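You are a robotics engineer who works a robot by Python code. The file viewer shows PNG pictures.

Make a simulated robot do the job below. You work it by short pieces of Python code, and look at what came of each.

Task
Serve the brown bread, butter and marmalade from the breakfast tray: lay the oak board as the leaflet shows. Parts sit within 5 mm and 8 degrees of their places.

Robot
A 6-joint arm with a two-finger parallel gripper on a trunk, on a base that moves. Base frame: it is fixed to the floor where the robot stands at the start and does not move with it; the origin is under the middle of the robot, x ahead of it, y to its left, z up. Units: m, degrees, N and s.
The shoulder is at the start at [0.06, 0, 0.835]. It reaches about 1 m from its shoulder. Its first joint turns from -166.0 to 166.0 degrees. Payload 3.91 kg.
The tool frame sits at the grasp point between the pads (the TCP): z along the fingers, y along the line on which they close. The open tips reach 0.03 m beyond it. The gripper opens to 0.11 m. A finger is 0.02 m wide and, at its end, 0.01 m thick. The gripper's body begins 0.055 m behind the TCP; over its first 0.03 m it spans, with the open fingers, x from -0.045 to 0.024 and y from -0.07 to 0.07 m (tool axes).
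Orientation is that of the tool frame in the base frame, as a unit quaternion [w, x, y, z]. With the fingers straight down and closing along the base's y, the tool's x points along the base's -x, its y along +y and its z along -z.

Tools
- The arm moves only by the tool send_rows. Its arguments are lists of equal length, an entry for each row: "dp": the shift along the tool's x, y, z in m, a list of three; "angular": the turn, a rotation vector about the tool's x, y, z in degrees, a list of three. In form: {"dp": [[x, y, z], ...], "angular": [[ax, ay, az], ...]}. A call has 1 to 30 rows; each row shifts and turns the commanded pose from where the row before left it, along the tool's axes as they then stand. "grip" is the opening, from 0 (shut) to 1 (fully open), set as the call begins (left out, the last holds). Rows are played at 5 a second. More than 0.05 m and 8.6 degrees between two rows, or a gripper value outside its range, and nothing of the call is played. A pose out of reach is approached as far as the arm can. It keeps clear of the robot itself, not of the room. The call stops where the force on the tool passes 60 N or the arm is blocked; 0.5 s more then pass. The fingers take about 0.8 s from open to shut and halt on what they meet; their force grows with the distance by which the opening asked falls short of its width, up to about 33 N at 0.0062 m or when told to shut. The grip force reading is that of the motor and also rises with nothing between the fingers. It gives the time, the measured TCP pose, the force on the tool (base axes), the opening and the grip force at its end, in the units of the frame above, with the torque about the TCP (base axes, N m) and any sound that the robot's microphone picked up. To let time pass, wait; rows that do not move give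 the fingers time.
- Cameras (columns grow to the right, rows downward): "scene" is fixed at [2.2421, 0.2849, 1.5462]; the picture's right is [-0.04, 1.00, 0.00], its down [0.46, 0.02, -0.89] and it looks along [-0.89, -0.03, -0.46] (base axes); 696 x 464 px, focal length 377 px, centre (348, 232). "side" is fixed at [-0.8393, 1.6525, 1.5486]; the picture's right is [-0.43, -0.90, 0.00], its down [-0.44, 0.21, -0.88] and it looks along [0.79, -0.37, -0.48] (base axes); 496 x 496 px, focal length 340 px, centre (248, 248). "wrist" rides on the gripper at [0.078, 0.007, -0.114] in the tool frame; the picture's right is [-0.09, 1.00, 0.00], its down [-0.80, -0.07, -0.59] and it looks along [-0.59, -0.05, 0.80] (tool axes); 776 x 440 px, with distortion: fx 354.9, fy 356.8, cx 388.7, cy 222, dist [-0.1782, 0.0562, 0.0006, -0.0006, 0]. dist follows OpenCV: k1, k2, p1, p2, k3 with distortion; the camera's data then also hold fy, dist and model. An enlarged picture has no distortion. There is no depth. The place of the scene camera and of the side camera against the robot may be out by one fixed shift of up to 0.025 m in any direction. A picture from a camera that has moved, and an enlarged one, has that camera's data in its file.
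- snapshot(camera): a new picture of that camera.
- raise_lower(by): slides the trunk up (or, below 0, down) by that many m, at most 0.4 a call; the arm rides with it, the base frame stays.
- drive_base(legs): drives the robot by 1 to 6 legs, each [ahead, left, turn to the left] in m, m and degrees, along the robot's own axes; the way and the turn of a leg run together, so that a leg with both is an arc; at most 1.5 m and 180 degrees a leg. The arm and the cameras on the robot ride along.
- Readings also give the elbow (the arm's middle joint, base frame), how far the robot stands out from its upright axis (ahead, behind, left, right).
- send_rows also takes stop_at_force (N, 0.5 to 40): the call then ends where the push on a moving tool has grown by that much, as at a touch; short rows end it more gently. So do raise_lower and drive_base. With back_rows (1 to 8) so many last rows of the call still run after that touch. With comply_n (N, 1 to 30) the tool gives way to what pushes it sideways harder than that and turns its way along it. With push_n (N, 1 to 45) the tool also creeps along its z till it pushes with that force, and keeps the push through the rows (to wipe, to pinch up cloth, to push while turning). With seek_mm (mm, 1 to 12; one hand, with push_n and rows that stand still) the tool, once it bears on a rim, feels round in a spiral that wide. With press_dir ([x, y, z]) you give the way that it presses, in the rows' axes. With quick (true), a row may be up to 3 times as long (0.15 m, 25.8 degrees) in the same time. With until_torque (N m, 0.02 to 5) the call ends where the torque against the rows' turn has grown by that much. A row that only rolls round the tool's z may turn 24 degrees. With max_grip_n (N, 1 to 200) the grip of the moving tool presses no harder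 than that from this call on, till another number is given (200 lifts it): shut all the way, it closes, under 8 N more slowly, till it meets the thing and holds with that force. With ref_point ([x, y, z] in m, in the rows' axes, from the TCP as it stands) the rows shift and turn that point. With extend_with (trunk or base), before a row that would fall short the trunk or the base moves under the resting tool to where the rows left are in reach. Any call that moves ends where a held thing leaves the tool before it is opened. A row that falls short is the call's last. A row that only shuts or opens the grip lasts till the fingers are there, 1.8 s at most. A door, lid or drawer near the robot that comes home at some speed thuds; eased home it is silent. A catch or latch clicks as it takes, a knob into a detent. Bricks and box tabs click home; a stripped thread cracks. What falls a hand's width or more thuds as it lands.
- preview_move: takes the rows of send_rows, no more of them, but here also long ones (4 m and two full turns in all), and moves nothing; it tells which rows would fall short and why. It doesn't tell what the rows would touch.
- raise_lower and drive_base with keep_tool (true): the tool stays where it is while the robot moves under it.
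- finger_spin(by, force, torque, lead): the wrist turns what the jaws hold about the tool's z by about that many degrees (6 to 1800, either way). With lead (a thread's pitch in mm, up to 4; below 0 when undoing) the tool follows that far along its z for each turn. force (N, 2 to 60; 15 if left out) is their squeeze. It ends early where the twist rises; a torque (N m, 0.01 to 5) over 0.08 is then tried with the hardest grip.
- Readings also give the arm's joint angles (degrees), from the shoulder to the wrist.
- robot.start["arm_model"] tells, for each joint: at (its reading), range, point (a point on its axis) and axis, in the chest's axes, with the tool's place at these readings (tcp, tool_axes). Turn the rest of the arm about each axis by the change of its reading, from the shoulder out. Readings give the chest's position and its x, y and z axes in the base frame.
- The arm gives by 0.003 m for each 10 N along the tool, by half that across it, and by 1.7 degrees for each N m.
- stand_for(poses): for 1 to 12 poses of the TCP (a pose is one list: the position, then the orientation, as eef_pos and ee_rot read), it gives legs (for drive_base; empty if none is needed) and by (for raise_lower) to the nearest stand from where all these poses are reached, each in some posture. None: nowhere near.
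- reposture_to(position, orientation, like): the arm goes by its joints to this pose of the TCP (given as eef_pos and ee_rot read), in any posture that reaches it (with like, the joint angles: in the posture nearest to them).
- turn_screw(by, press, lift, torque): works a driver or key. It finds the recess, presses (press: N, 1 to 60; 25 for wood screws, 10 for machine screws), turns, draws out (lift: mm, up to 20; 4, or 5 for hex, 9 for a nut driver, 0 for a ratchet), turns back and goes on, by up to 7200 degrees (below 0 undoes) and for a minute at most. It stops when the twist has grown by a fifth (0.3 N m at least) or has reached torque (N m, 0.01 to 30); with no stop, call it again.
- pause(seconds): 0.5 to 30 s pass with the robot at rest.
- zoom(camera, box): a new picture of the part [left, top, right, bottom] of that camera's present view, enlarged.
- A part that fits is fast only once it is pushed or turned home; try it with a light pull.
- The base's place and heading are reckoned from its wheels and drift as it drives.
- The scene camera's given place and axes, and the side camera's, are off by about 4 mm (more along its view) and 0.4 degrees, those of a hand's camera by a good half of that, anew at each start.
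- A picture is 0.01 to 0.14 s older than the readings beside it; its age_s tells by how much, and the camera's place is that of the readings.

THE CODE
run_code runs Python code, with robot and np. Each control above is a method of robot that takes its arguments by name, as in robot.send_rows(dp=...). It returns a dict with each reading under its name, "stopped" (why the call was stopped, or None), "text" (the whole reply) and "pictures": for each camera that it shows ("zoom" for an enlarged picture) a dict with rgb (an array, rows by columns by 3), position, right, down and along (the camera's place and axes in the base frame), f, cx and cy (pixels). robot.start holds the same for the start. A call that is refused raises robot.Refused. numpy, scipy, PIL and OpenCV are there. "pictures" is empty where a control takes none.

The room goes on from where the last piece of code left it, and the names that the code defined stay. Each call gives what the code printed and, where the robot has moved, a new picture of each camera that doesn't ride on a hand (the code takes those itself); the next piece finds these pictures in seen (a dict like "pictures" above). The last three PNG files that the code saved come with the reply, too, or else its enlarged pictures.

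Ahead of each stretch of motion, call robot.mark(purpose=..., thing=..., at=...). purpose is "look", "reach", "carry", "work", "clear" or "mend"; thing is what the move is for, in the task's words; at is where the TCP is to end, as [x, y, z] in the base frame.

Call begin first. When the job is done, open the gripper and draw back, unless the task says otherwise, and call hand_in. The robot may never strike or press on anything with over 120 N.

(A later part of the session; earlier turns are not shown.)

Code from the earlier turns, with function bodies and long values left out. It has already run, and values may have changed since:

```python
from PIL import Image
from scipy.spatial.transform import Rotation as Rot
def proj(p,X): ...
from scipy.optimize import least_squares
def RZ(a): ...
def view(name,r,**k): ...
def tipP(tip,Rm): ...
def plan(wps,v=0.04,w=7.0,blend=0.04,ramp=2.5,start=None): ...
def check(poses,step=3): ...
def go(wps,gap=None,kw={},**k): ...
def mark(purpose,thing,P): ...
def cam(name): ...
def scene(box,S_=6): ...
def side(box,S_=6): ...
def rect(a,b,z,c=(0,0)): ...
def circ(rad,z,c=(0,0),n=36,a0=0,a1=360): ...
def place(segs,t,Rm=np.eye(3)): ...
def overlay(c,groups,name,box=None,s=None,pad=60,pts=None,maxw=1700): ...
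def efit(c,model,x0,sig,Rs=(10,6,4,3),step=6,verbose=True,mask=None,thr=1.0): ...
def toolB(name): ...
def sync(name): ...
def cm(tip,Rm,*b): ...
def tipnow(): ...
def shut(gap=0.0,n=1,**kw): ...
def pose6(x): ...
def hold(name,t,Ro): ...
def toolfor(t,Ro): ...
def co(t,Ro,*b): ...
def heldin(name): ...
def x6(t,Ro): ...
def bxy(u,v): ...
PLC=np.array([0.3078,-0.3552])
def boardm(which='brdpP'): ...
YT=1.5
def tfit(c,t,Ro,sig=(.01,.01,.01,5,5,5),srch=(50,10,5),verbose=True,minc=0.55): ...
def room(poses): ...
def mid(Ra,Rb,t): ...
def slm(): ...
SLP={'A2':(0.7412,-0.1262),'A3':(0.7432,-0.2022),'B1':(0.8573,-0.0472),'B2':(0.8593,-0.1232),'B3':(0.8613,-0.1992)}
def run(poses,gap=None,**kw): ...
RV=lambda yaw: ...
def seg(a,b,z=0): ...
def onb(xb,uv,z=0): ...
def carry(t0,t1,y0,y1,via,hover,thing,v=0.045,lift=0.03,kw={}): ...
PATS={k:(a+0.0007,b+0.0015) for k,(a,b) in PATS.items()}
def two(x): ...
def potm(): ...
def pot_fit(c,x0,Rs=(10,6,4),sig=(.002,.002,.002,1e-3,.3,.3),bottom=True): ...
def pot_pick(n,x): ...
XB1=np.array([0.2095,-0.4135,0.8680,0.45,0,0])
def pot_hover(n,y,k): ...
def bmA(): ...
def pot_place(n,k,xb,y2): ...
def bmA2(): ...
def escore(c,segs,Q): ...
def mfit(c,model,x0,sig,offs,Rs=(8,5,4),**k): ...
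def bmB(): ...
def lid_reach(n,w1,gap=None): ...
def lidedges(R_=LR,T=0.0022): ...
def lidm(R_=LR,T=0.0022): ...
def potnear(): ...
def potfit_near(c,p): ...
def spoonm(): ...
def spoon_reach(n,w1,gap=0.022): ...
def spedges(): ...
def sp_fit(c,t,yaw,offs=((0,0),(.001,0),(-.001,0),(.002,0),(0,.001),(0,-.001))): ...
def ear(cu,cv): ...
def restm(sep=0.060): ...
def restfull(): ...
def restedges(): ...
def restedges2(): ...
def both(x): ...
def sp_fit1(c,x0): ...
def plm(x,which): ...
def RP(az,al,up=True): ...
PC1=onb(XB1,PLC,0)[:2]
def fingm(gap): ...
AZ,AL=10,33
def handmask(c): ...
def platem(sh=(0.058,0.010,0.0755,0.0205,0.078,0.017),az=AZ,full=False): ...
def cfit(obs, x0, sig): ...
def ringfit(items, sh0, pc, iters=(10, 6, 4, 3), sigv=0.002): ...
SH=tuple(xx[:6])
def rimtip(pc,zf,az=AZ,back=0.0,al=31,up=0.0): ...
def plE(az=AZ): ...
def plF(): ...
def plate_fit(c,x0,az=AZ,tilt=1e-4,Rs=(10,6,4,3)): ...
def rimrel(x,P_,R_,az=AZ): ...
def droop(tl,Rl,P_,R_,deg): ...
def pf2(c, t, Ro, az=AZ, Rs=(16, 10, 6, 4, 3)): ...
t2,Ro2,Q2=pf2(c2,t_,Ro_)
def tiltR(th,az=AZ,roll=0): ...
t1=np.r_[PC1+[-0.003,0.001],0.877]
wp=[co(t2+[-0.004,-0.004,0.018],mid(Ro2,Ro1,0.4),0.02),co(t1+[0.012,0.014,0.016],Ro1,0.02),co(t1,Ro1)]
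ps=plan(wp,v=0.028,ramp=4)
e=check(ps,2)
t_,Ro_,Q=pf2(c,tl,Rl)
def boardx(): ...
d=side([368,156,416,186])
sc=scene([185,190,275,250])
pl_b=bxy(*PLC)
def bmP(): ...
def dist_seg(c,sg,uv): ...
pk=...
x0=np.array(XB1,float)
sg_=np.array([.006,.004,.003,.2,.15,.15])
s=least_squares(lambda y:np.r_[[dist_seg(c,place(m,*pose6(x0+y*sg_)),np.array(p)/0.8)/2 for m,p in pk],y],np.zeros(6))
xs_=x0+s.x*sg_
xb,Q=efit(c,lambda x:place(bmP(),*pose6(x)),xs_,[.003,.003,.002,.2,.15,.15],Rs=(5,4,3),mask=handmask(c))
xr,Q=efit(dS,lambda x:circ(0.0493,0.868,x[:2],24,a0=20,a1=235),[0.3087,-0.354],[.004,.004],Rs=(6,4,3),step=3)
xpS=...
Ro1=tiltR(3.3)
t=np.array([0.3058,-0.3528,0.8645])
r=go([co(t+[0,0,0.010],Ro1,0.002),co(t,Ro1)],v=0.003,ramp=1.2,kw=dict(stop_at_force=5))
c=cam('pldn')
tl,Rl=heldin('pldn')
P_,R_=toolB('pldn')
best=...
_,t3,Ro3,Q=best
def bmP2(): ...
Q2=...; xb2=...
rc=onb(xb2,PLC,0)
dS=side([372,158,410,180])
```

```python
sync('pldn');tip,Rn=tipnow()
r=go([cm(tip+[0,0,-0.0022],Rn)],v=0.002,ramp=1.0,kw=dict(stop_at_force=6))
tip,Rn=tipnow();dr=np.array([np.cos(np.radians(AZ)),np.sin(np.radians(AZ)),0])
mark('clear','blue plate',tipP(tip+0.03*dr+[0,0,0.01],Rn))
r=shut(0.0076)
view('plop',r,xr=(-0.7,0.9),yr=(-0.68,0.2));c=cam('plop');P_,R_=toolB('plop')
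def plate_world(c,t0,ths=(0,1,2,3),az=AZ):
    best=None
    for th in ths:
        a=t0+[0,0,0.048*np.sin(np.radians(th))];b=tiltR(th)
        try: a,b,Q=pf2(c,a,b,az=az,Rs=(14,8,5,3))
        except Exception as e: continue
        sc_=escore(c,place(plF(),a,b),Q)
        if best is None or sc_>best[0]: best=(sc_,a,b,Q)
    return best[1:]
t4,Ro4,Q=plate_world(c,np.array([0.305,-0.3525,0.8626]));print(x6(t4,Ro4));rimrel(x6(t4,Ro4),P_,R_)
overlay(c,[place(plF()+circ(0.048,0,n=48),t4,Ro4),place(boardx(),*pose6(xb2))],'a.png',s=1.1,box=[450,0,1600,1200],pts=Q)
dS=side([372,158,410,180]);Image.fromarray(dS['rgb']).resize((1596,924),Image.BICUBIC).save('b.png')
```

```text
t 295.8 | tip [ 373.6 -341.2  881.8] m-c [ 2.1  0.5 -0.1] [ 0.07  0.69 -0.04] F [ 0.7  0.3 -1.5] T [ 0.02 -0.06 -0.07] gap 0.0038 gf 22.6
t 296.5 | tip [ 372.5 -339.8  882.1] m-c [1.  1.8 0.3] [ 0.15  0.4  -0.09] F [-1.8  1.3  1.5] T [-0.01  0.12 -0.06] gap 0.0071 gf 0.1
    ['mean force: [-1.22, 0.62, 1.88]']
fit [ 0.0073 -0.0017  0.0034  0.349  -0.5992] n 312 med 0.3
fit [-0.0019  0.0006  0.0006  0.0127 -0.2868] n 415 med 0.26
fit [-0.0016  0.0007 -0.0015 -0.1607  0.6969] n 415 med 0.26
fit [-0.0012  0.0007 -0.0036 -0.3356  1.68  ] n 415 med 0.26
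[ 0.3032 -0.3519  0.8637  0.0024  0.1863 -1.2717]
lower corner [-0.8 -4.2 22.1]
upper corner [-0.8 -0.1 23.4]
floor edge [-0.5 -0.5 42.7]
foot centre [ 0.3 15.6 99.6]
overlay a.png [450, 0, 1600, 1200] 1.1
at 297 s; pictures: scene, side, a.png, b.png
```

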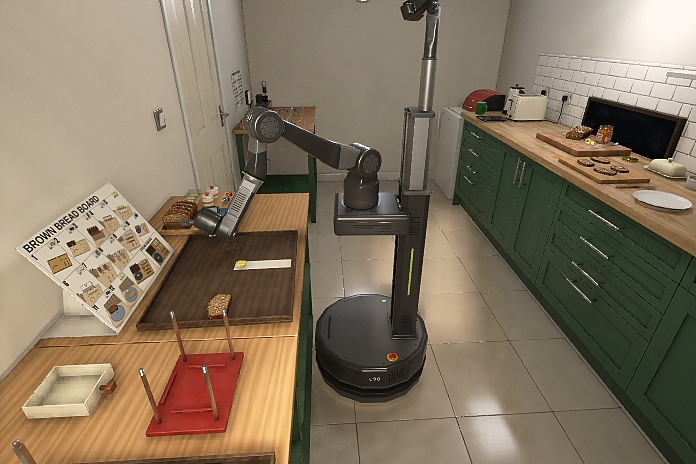

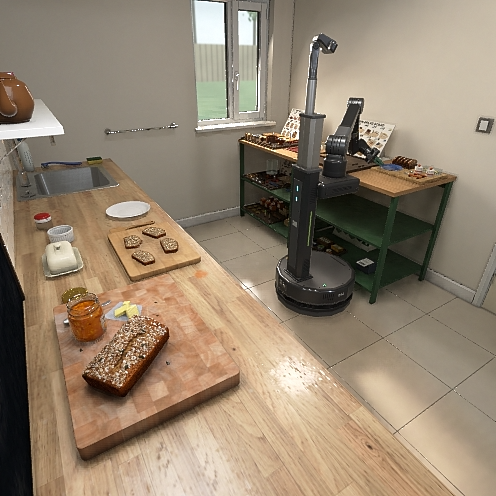

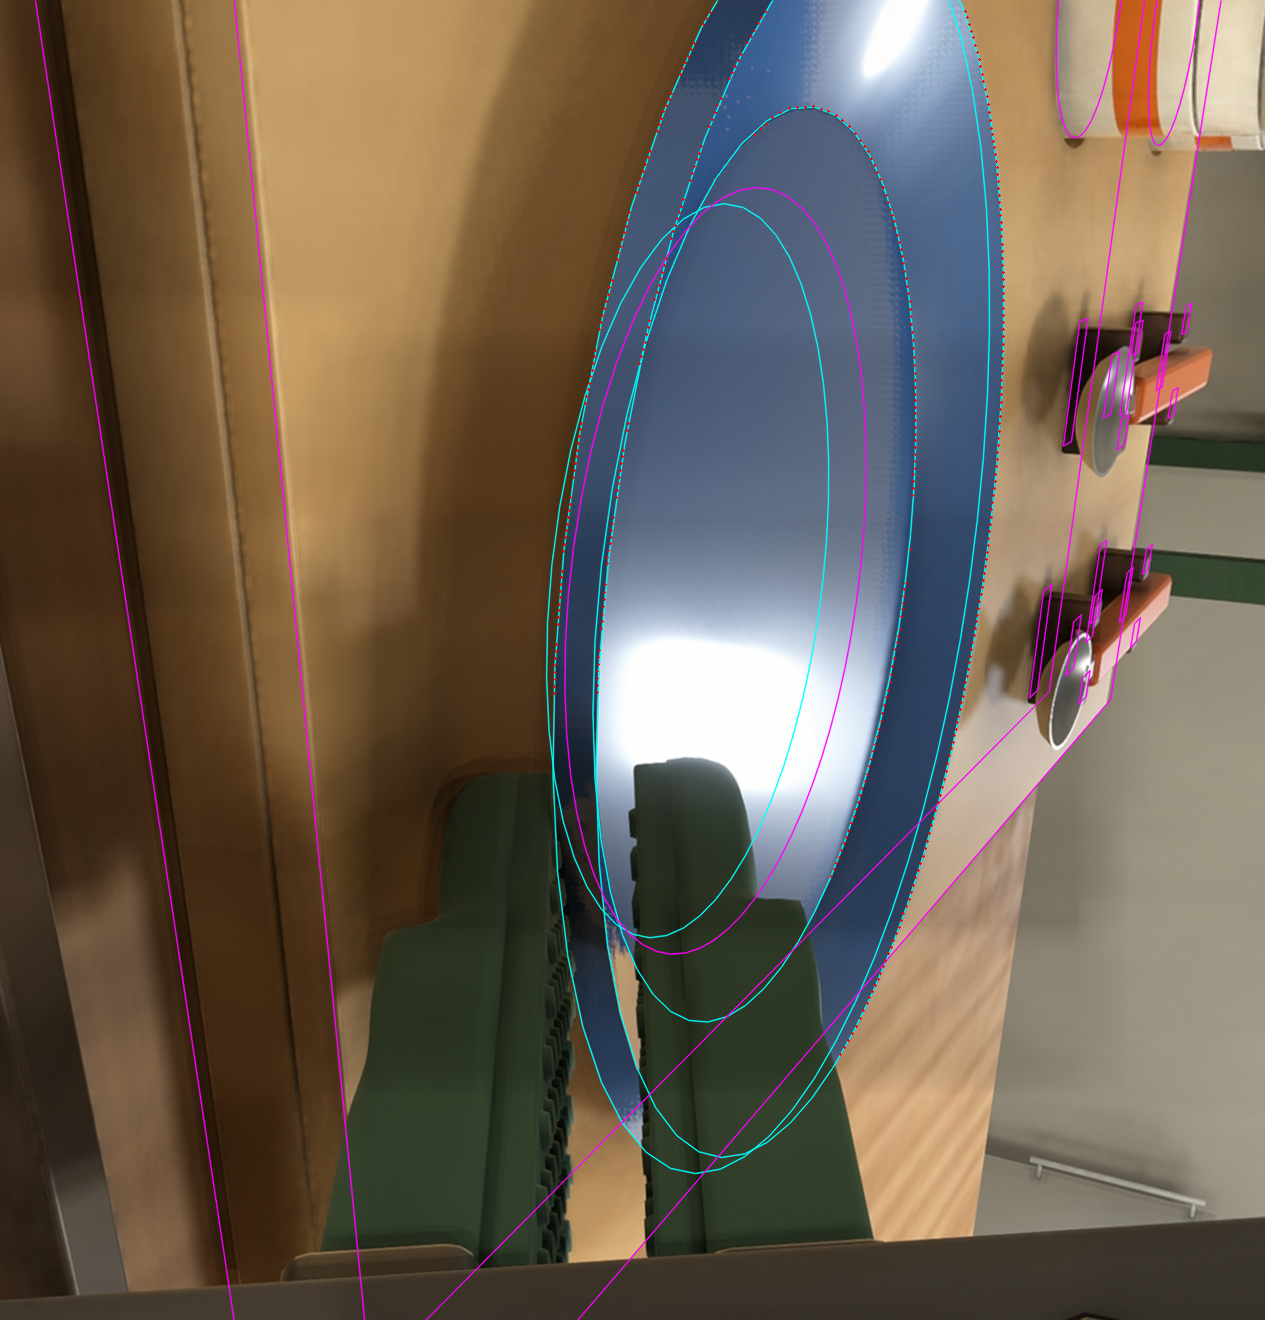

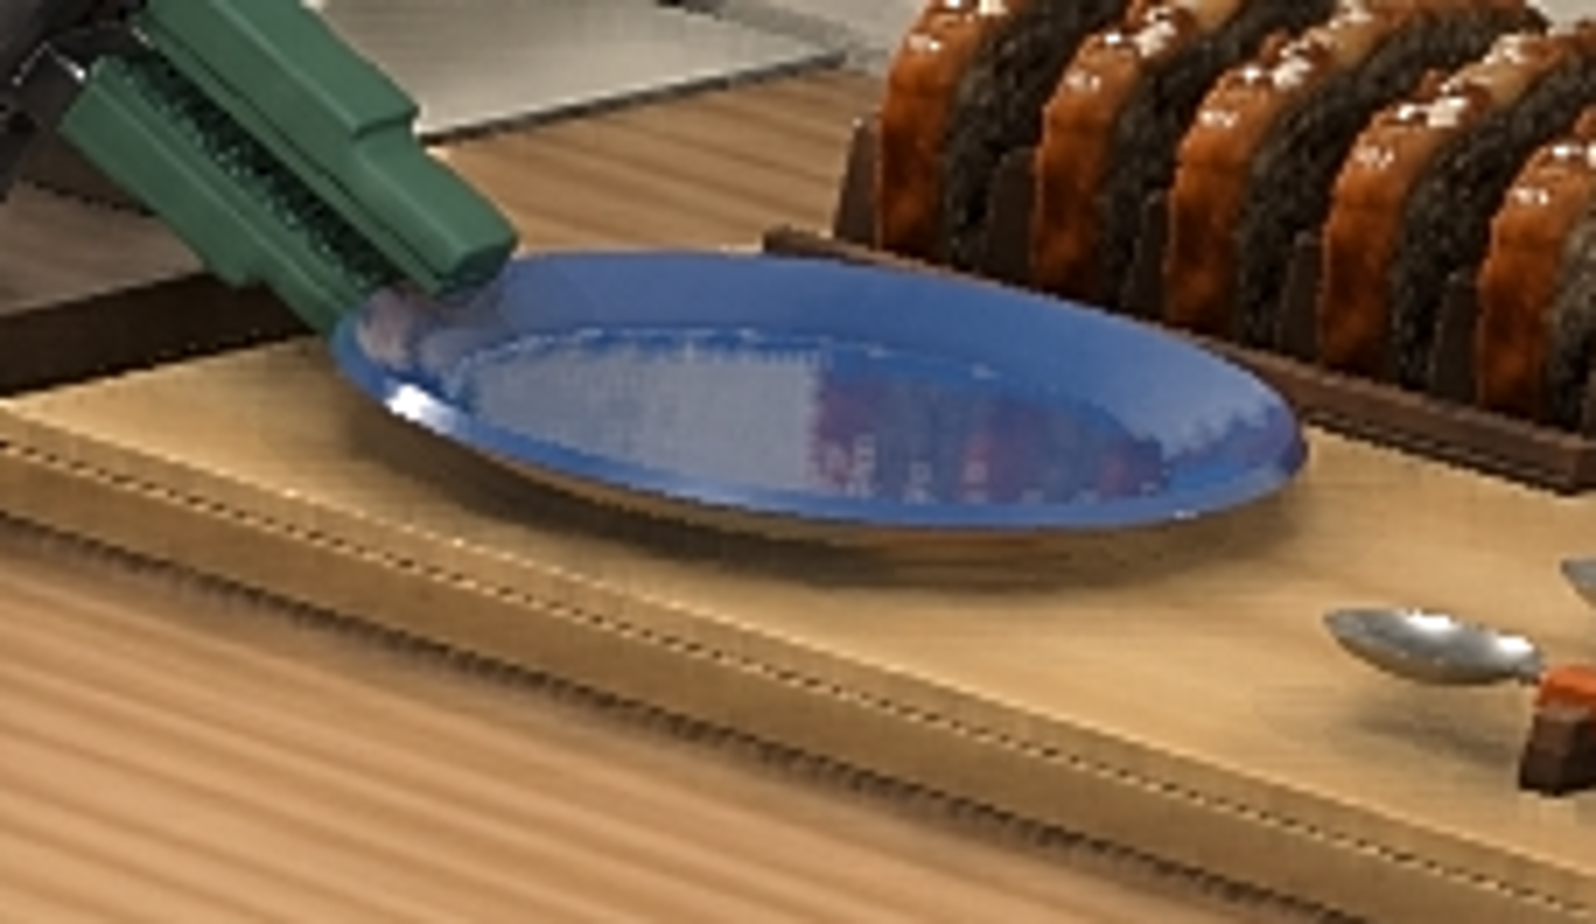

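```python
sync('plop');tip,Rn=tipnow()
e1=tip+0.013*dr+[0,0,0.003];e2=tip+0.028*dr+[0,0,0.018]
mark('clear','blue plate',tipP(e2,Rn))
r=go([cm(e1,Rn,0.003),cm(e2,Rn)],v=0.004,ramp=1.2,kw=dict(stop_at_force=10))
view('plout',r,xr=(-0.7,0.9),yr=(-0.68,0.2));c=cam('plout');P_,R_=toolB('plout')
t5,Ro5,Q=plate_world(c,np.array([0.305,-0.3525,0.8626]),ths=(0,0.7));print(x6(t5,Ro5))
xb3,Q2=mfit(c,lambda x:place(bmP2(),*pose6(x)),xb,[.002,.002,.002,.1,.1,.1],[(0,0,0),(.001,0,0),(-.001,0,0),(0,0,.001),(0,0,-.001)],Rs=(8,5,3),mask=handmask(c))
rc=onb(xb3,PLC,0);print('recess',rc,'diff',rc-t5)
overlay(c,[place(plF(),t5,Ro5),place(boardx(),*pose6(xb3))],'a.png',s=1.0,box=[450,0,1600,1200],pts=Q)
dS=side([372,158,410,180]);Image.fromarray(dS['rgb']).resize((1596,924),Image.BICUBIC).save('b.png')
print(SLP,PATS)
```

```text
t 298.9 | tip [ 399.7 -336.1  898.7] m-c [ 1.  -0.3 -1.6] [ 0.15  0.18 -0.1 ] F [ 0.5 -0.7 -0.4] T [-0.01  0.01 -0.01] gap 0.0071 gf 0.1
fit [-0.0008 -0.0003 -0.0004  0.0334 -0.1151] n 364 med 0.26
fit [-0.0006 -0.0003 -0.0019 -0.0877  0.5743] n 364 med 0.26
[ 0.3043 -0.3528  0.8621  0.      0.0334 -0.1151]
mfit [ 0.2063 -0.4136  0.868   0.5698  0.1074  0.0784] inliers 142 of 148
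recess [ 0.3054 -0.3529  0.868 ] diff [ 0.0011 -0.      0.0059]
overlay a.png [450, 0, 1600, 1200] 1.0
{'A2': (0.7412, -0.1262), 'A3': (0.7432, -0.2022), 'B1': (0.8573, -0.0472), 'B2': (0.8593, -0.1232), 'B3': (0.8613, -0.1992)} {1: (0.644, -0.066), 2: (0.6449, -0.1115), 3: (0.6461, -0.1575), 4: (0.6476, -0.204)}
at 299 s; pictures: scene, side, a.png, b.png
```

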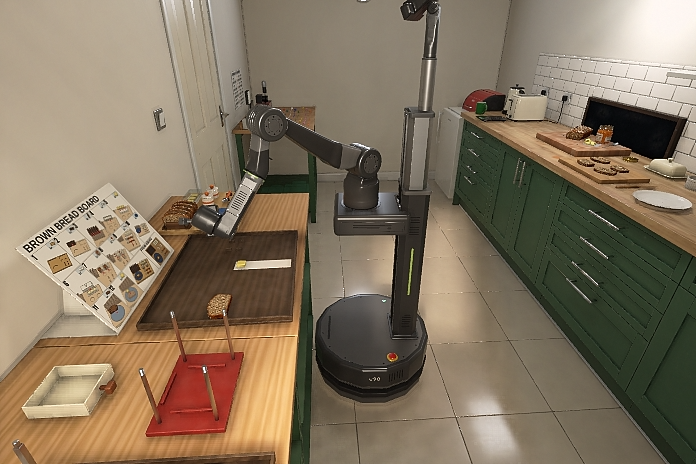

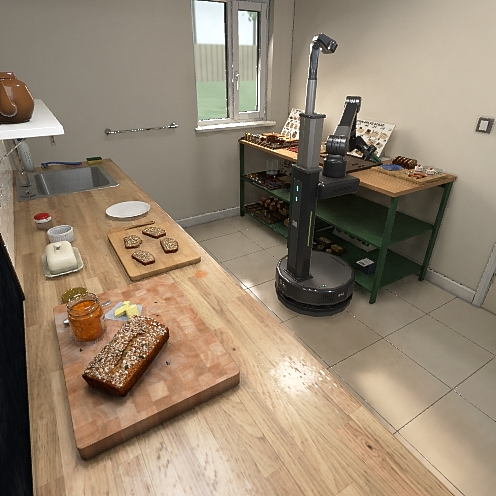

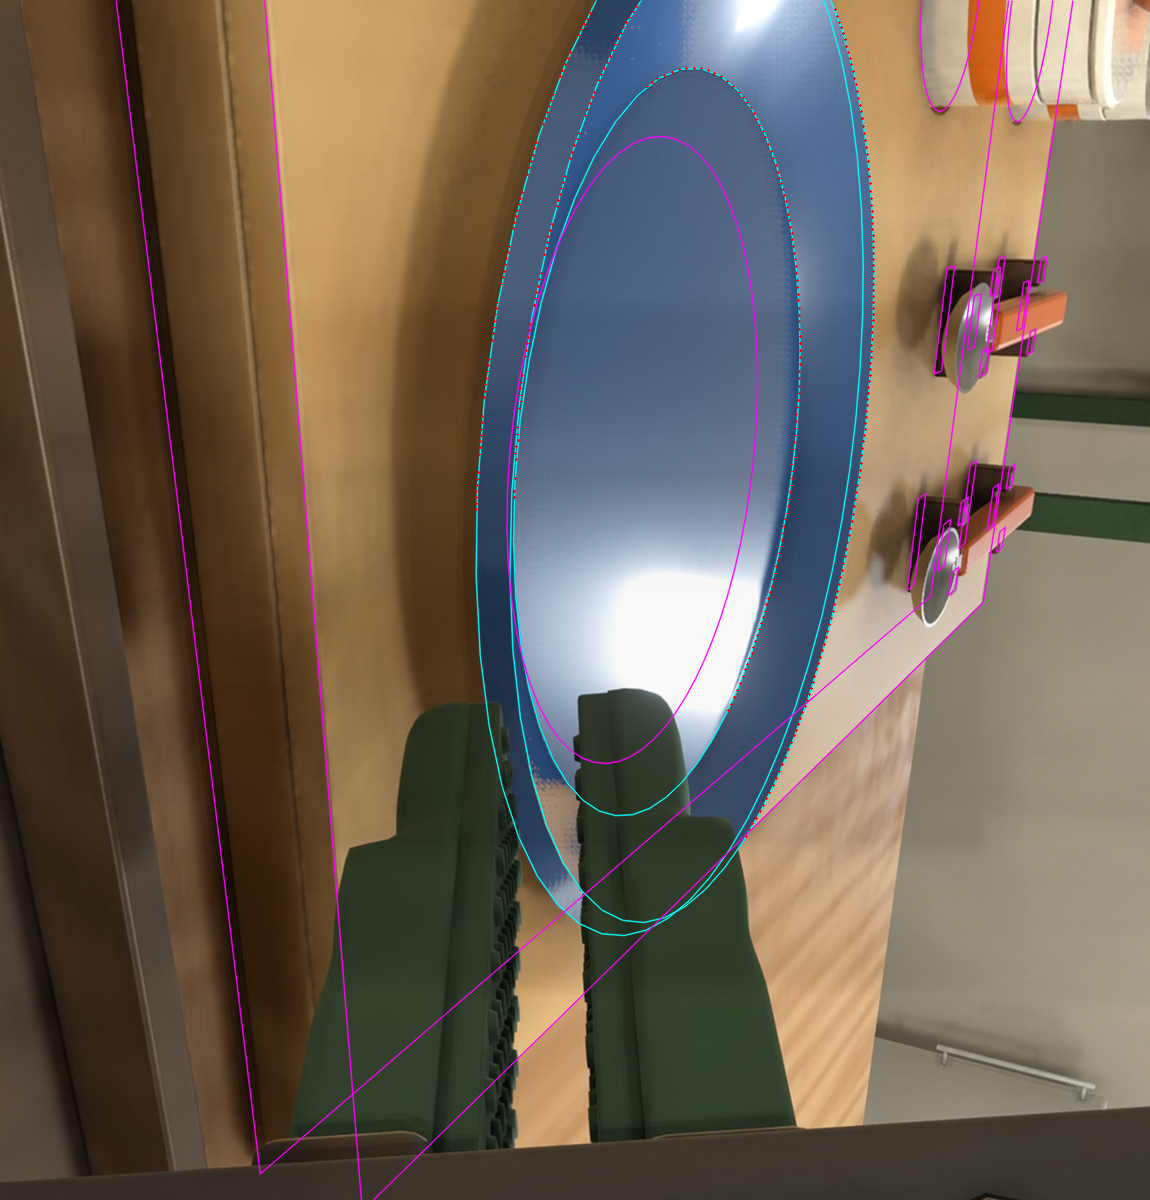

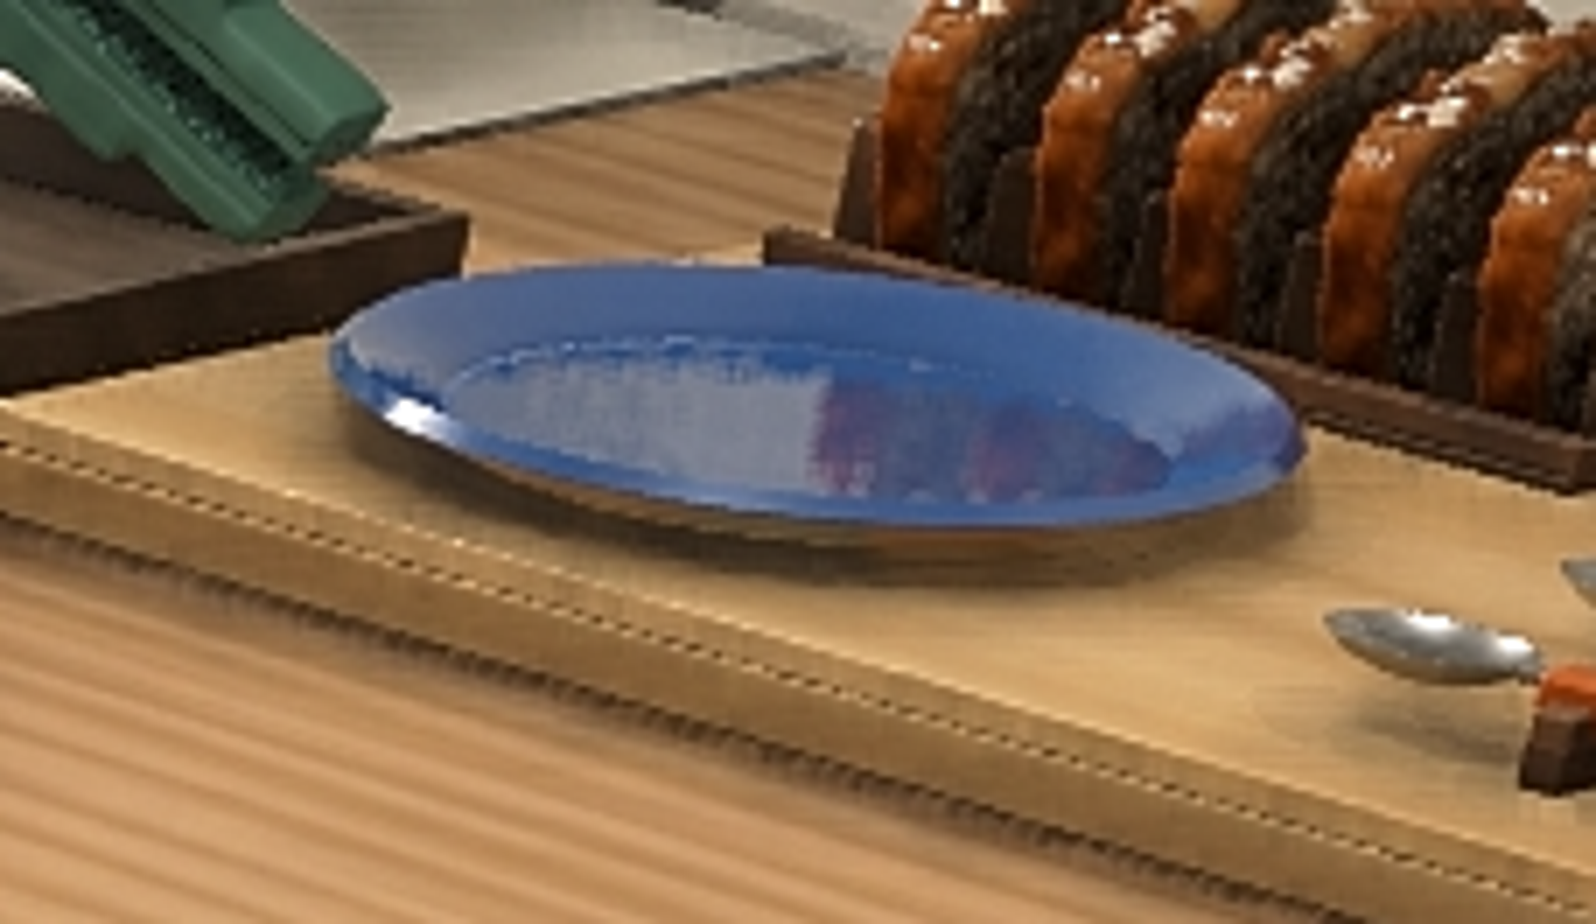

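```python
sync('plout');tip,Rn=tipnow()
s0=np.r_[SLP['B3'],0.868];g=s0+RZ(YT)@[0,-0.0285,0];g[2]=0.8608;Rg=RV(YT)
wp=[cm(np.array([0.45,-0.315,0.94]),mid(Rn,Rg,0.12),0.04),cm(np.array([0.80,-0.235,0.945]),mid(Rn,Rg,0.93),0.05),cm(g+[0,0,0.03],Rg)]
ps=plan(wp,v=0.045,w=8);e=check(ps,2);room(ps);assert e<1
mark('reach','slice of brown bread',tipP(g,Rg))
r=run(ps,gap=0.072)
view('B3pre',r,xr=(-0.8,0.9),yr=(-0.68,0.2));c=cam('B3pre')
res=tfit(c,s0,RZ(YT))
ts,Rs_=res if res else (s0,RZ(YT))
overlay(c,[place(slm(),ts,Rs_)],'a.png',s=1.2,pad=150)
print(x6(ts,Rs_),toolB('B3pre'))
scF=scene([195,195,255,235]);Image.fromarray(scF['rgb']).resize((1200,800),Image.BICUBIC).save('b.png')
```

```text
rows 17 min [ -60.   65.   35.  -52.   73. -125.] max [-38.  72.  71.   0.  97. -35.] end [-60.  72.  35.  -0.  73. -35.] err 0.0
hand lowest [0.883 0.922 0.939 0.954 0.973 0.992 1.011 0.997 0.976] leaflet gap 0.077
t 302.7 | tip [ 862.  -225.9  887.2] m-c [ 0.2  1.8 -3.6] [-0.    0.62  0.14] F [ 0.1 -0.7 -0.7] T [-0.03 -0.02  0.02] gap 0.072 gf 0.0
slice [ 863.1 -197.   869.2] turn from guess [0.04 0.36 0.01] shift [1.8 2.2 1.2] n 60 med 0.43
overlay a.png [749, 128, 1520, 1165] 1.2
[ 0.8631 -0.197   0.8692  1.5073  0.0462  0.3628] (array([ 0.8627, -0.2257,  0.9186]), array([[-0.9996, -0.0276, -0.0081],
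       [-0.0276,  0.9996,  0.0006],
       [ 0.008 ,  0.0008, -1.    ]]))
at 303 s; pictures: scene, side, a.png, b.png
```

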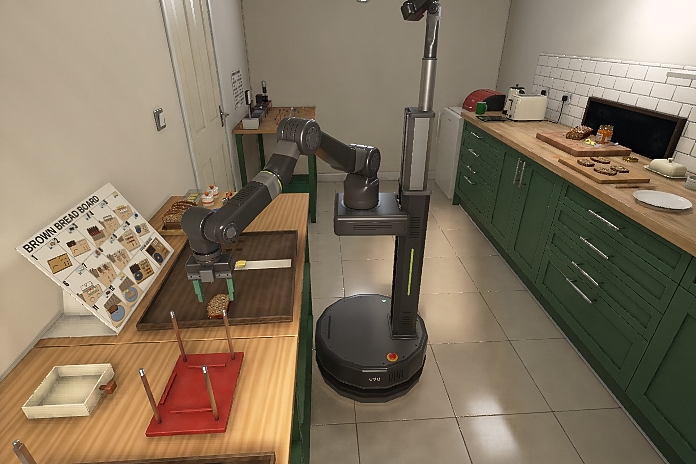

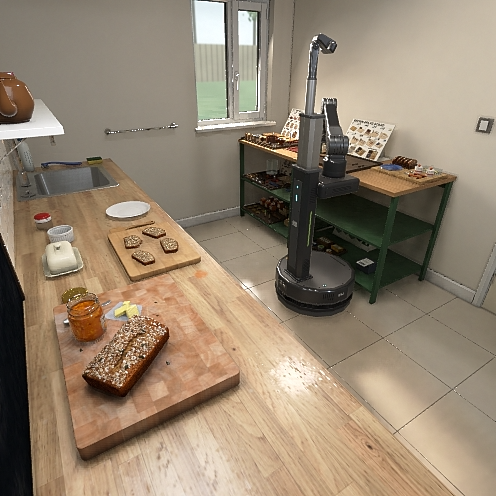

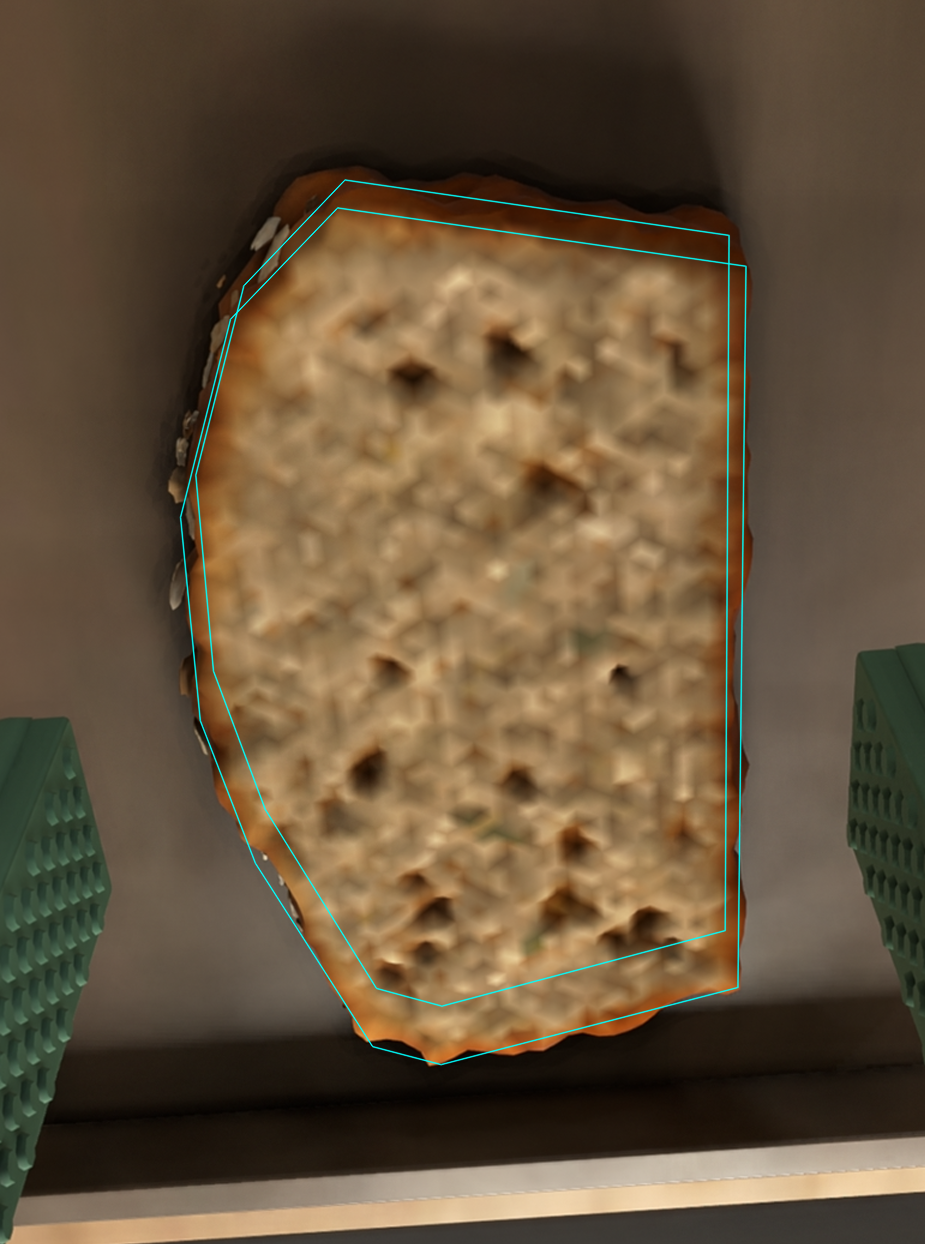

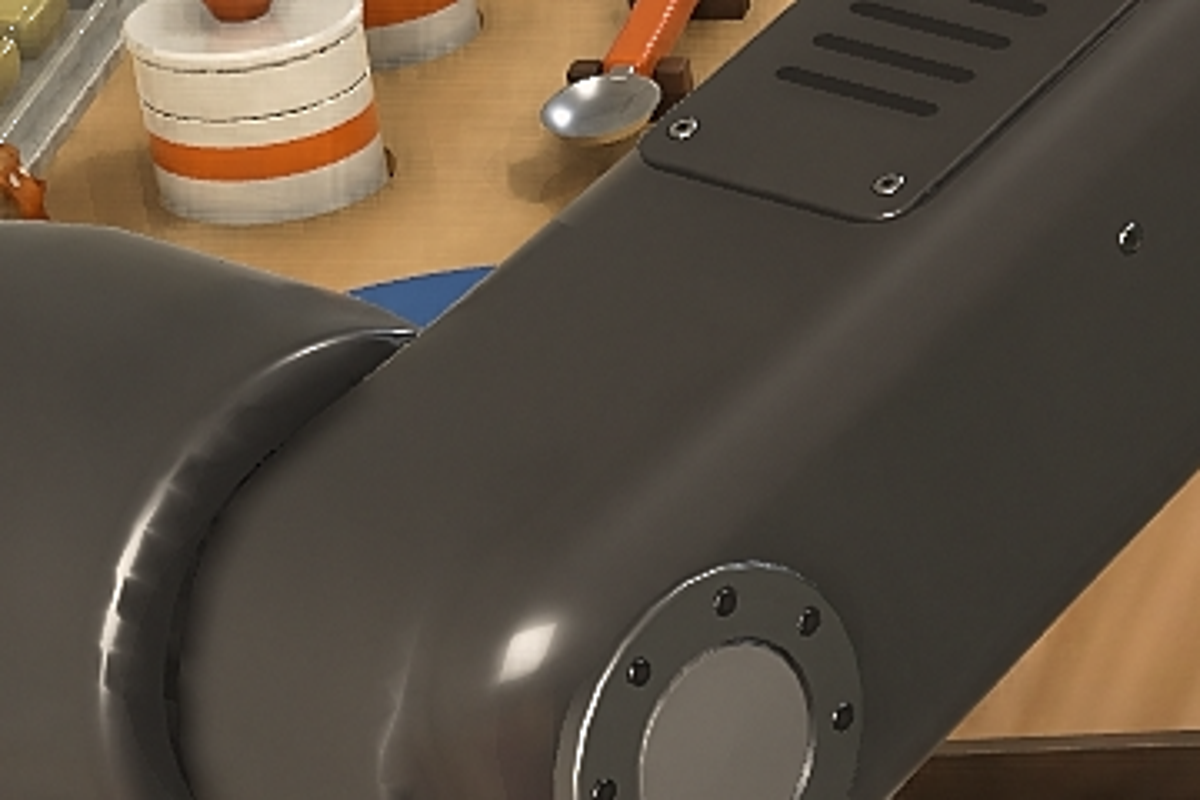

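```python
sync('B3pre')
g=ts+RZ(YT)@[0,-0.0282,-0.0075];Rg=RV(YT);print(g)
mark('reach','slice of brown bread',tipP(g,Rg))
r=go([cm(g,Rg)],v=0.012,ramp=1.5,kw=dict(stop_at_force=3))
assert not r['stopped']
r=shut(0,max_grip_n=7.5)
assert 0.050<r['finger_gap']<0.060
view('B3grip',r,xr=(-0.8,0.9),yr=(-0.68,0.2));c=cam('B3grip')
ts,Rs_=tfit(c,ts,Rs_);P_,R_=toolB('B3grip');print(x6(ts,Rs_),'tip rel',(P_+0.03*R_[:,2]-ts)*1000)
overlay(c,[place(slm(),ts,Rs_)],'a.png',s=0.8,pad=200)
sync('B3grip');y0=x6(ts,Rs_)[3];hold('B3grip',ts,RZ(y0))
PCs=np.array([0.3078,-0.3532])
t1=np.r_[PCs+(RZ(0.4)@[0,0.0273,0])[:2],0.8735+0.012]
r=carry(ts,t1,y0,0.4,[np.array([0.70,-0.235,0.945])],0.014,'slice of brown bread',lift=0.035,kw=dict(grip=0,max_grip_n=11))
view('B3hov',r,xr=(-0.8,0.9),yr=(-0.68,0.2));c=cam('B3hov')
tl,Rl=heldin('B3hov');ts,Rs_=tfit(c,tl,Rl);print(x6(tl,Rl),x6(ts,Rs_))
overlay(c,[place(slm(),ts,Rs_),place(plF(),np.r_[PCs,0.8625]),place(boardm(),*pose6(XB1))],'b.png',s=0.7,box=[0,0,c['rgb'].shape[1],c['rgb'].shape[0]])
```

```text
[ 0.8638 -0.2252  0.8617]
t 304.4 | tip [ 862.2 -225.9  860.1] m-c [-1.6 -0.7 -1.6] [0.24 0.62 0.23] F [ 0.1  0.1 -0.5] T [-0.02 -0.03  0.01] gap 0.072 gf 0.0
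t 305.9 | tip [ 862.  -226.1  860.2] m-c [-1.9 -0.8 -1.5] [0.01 0.51 0.22] F [ 0.9 -0.7  1.1] T [-0.03  0.01  0.01] gap 0.0566 gf 8.2
    ['mean force: [0.11, -0.13, 0.14]']
slice [ 863.6 -199.   868.2] turn from guess [ 0.04 -0.3   0.17] shift [ 0.5 -2.  -1. ] n 60 med 0.63
[ 0.8636 -0.199   0.8682  1.6743  0.0821  0.0659] tip rel [  0.0563 -28.0534  -7.3029]
overlay a.png [658, 126, 1603, 1249] 0.8
rows 17 min [-60.  50.  35.   0.  52. -83.] max [-11.  74.  75.   1.  71. -35.] end [-11.  55.  73.   1.  52. -83.] err 0.0
t 310.2 | tip [ 306.8 -353.3  898.2] m-c [-0.2  0.5  6. ] [0.25 0.73 0.13] F [0.  0.4 0.1] T [-0.01 -0.01  0.  ] gap 0.0562 gf 9.6
slice [ 307.1 -325.1  904.1] turn from guess [-0.02 -0.13 -0.  ] shift [-0.1  0.1  0. ] n 58 med 0.8
[ 0.3072 -0.3252  0.9041  0.171   0.1398  0.0244] [ 0.3071 -0.3251  0.9041  0.1711  0.1151 -0.1062]
overlay b.png [0, 0, 2414, 1249] 0.7
at 310 s; pictures: scene, side, a.png, b.png
```

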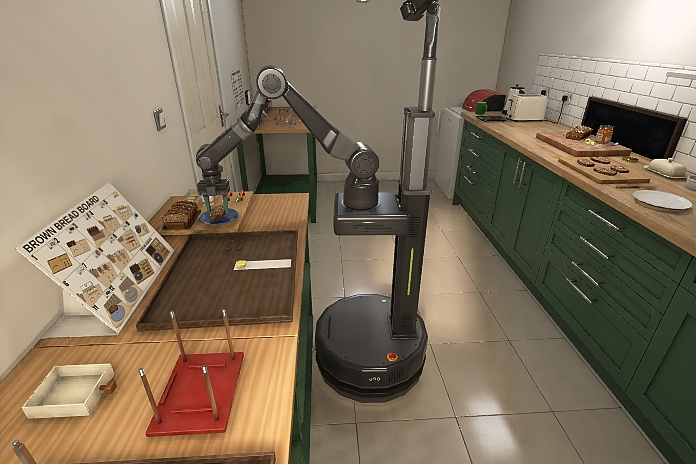

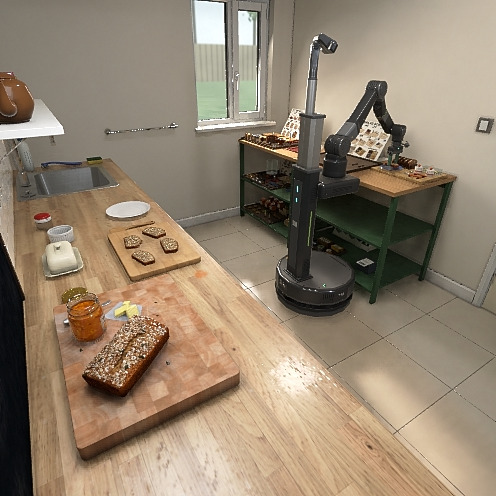

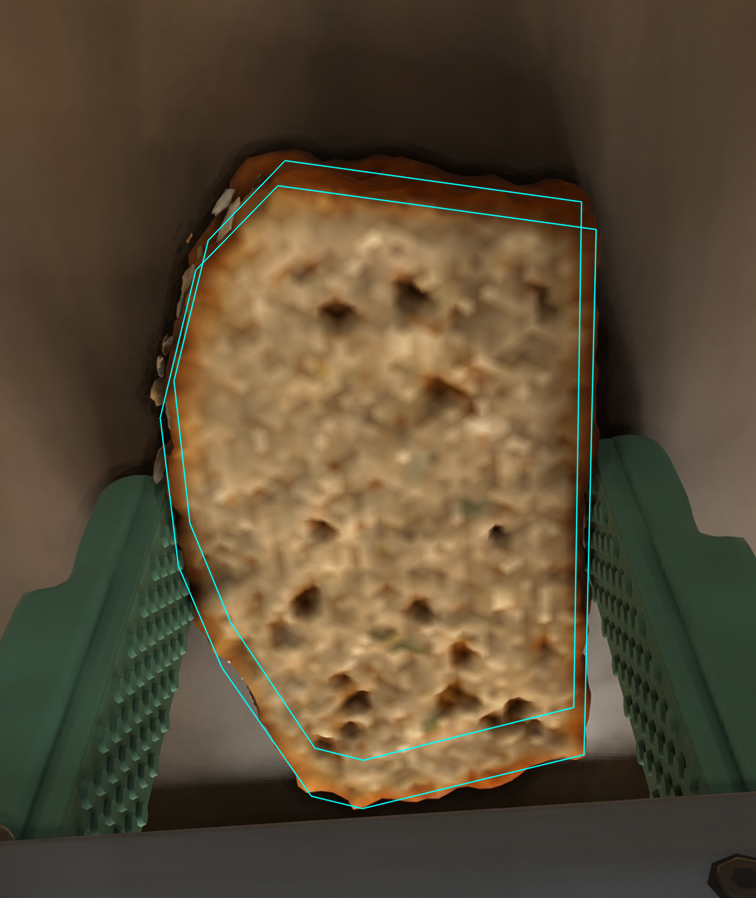

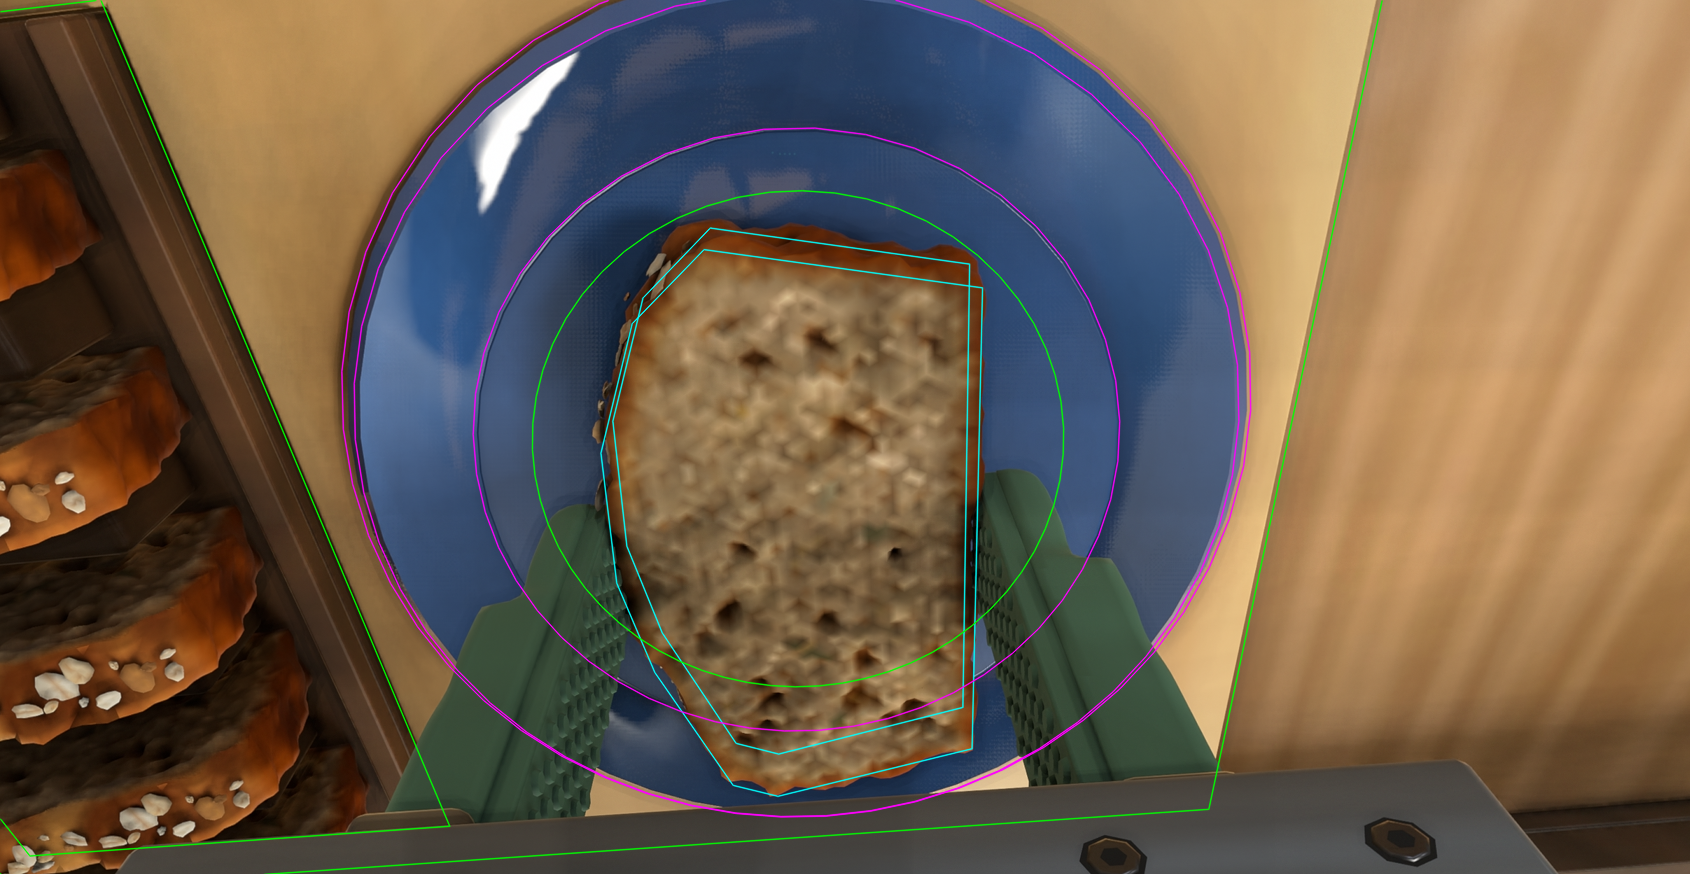

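```python
def plTop(): return circ(SH[0],SH[1],n=40,a0=80,a1=280)+circ(SH[4],SH[5],n=40,a0=60,a1=300)+circ(SH[2],SH[3],n=40,a0=60,a1=300)
xq,Q=efit(c,lambda x:place(plTop(),x[:3]),[*PCs+[0,0.0003],0.8612],[.002,.002,.002],Rs=(6,4,3))
overlay(c,[place(slm(),ts,Rs_),place(plF(),xq)],'a.png',s=0.9,pts=Q)
print('slice rel plate',(ts-xq)*1000)
sc=scene([105,235,180,335]);Image.fromarray(sc['rgb']).resize((900,1200),Image.BICUBIC).save('b.png')
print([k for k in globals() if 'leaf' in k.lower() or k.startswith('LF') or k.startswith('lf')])
```

```text
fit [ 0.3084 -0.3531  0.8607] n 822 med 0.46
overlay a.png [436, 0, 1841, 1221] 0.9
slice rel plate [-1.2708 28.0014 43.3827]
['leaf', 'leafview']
at 310 s; pictures: a.png, b.png
```

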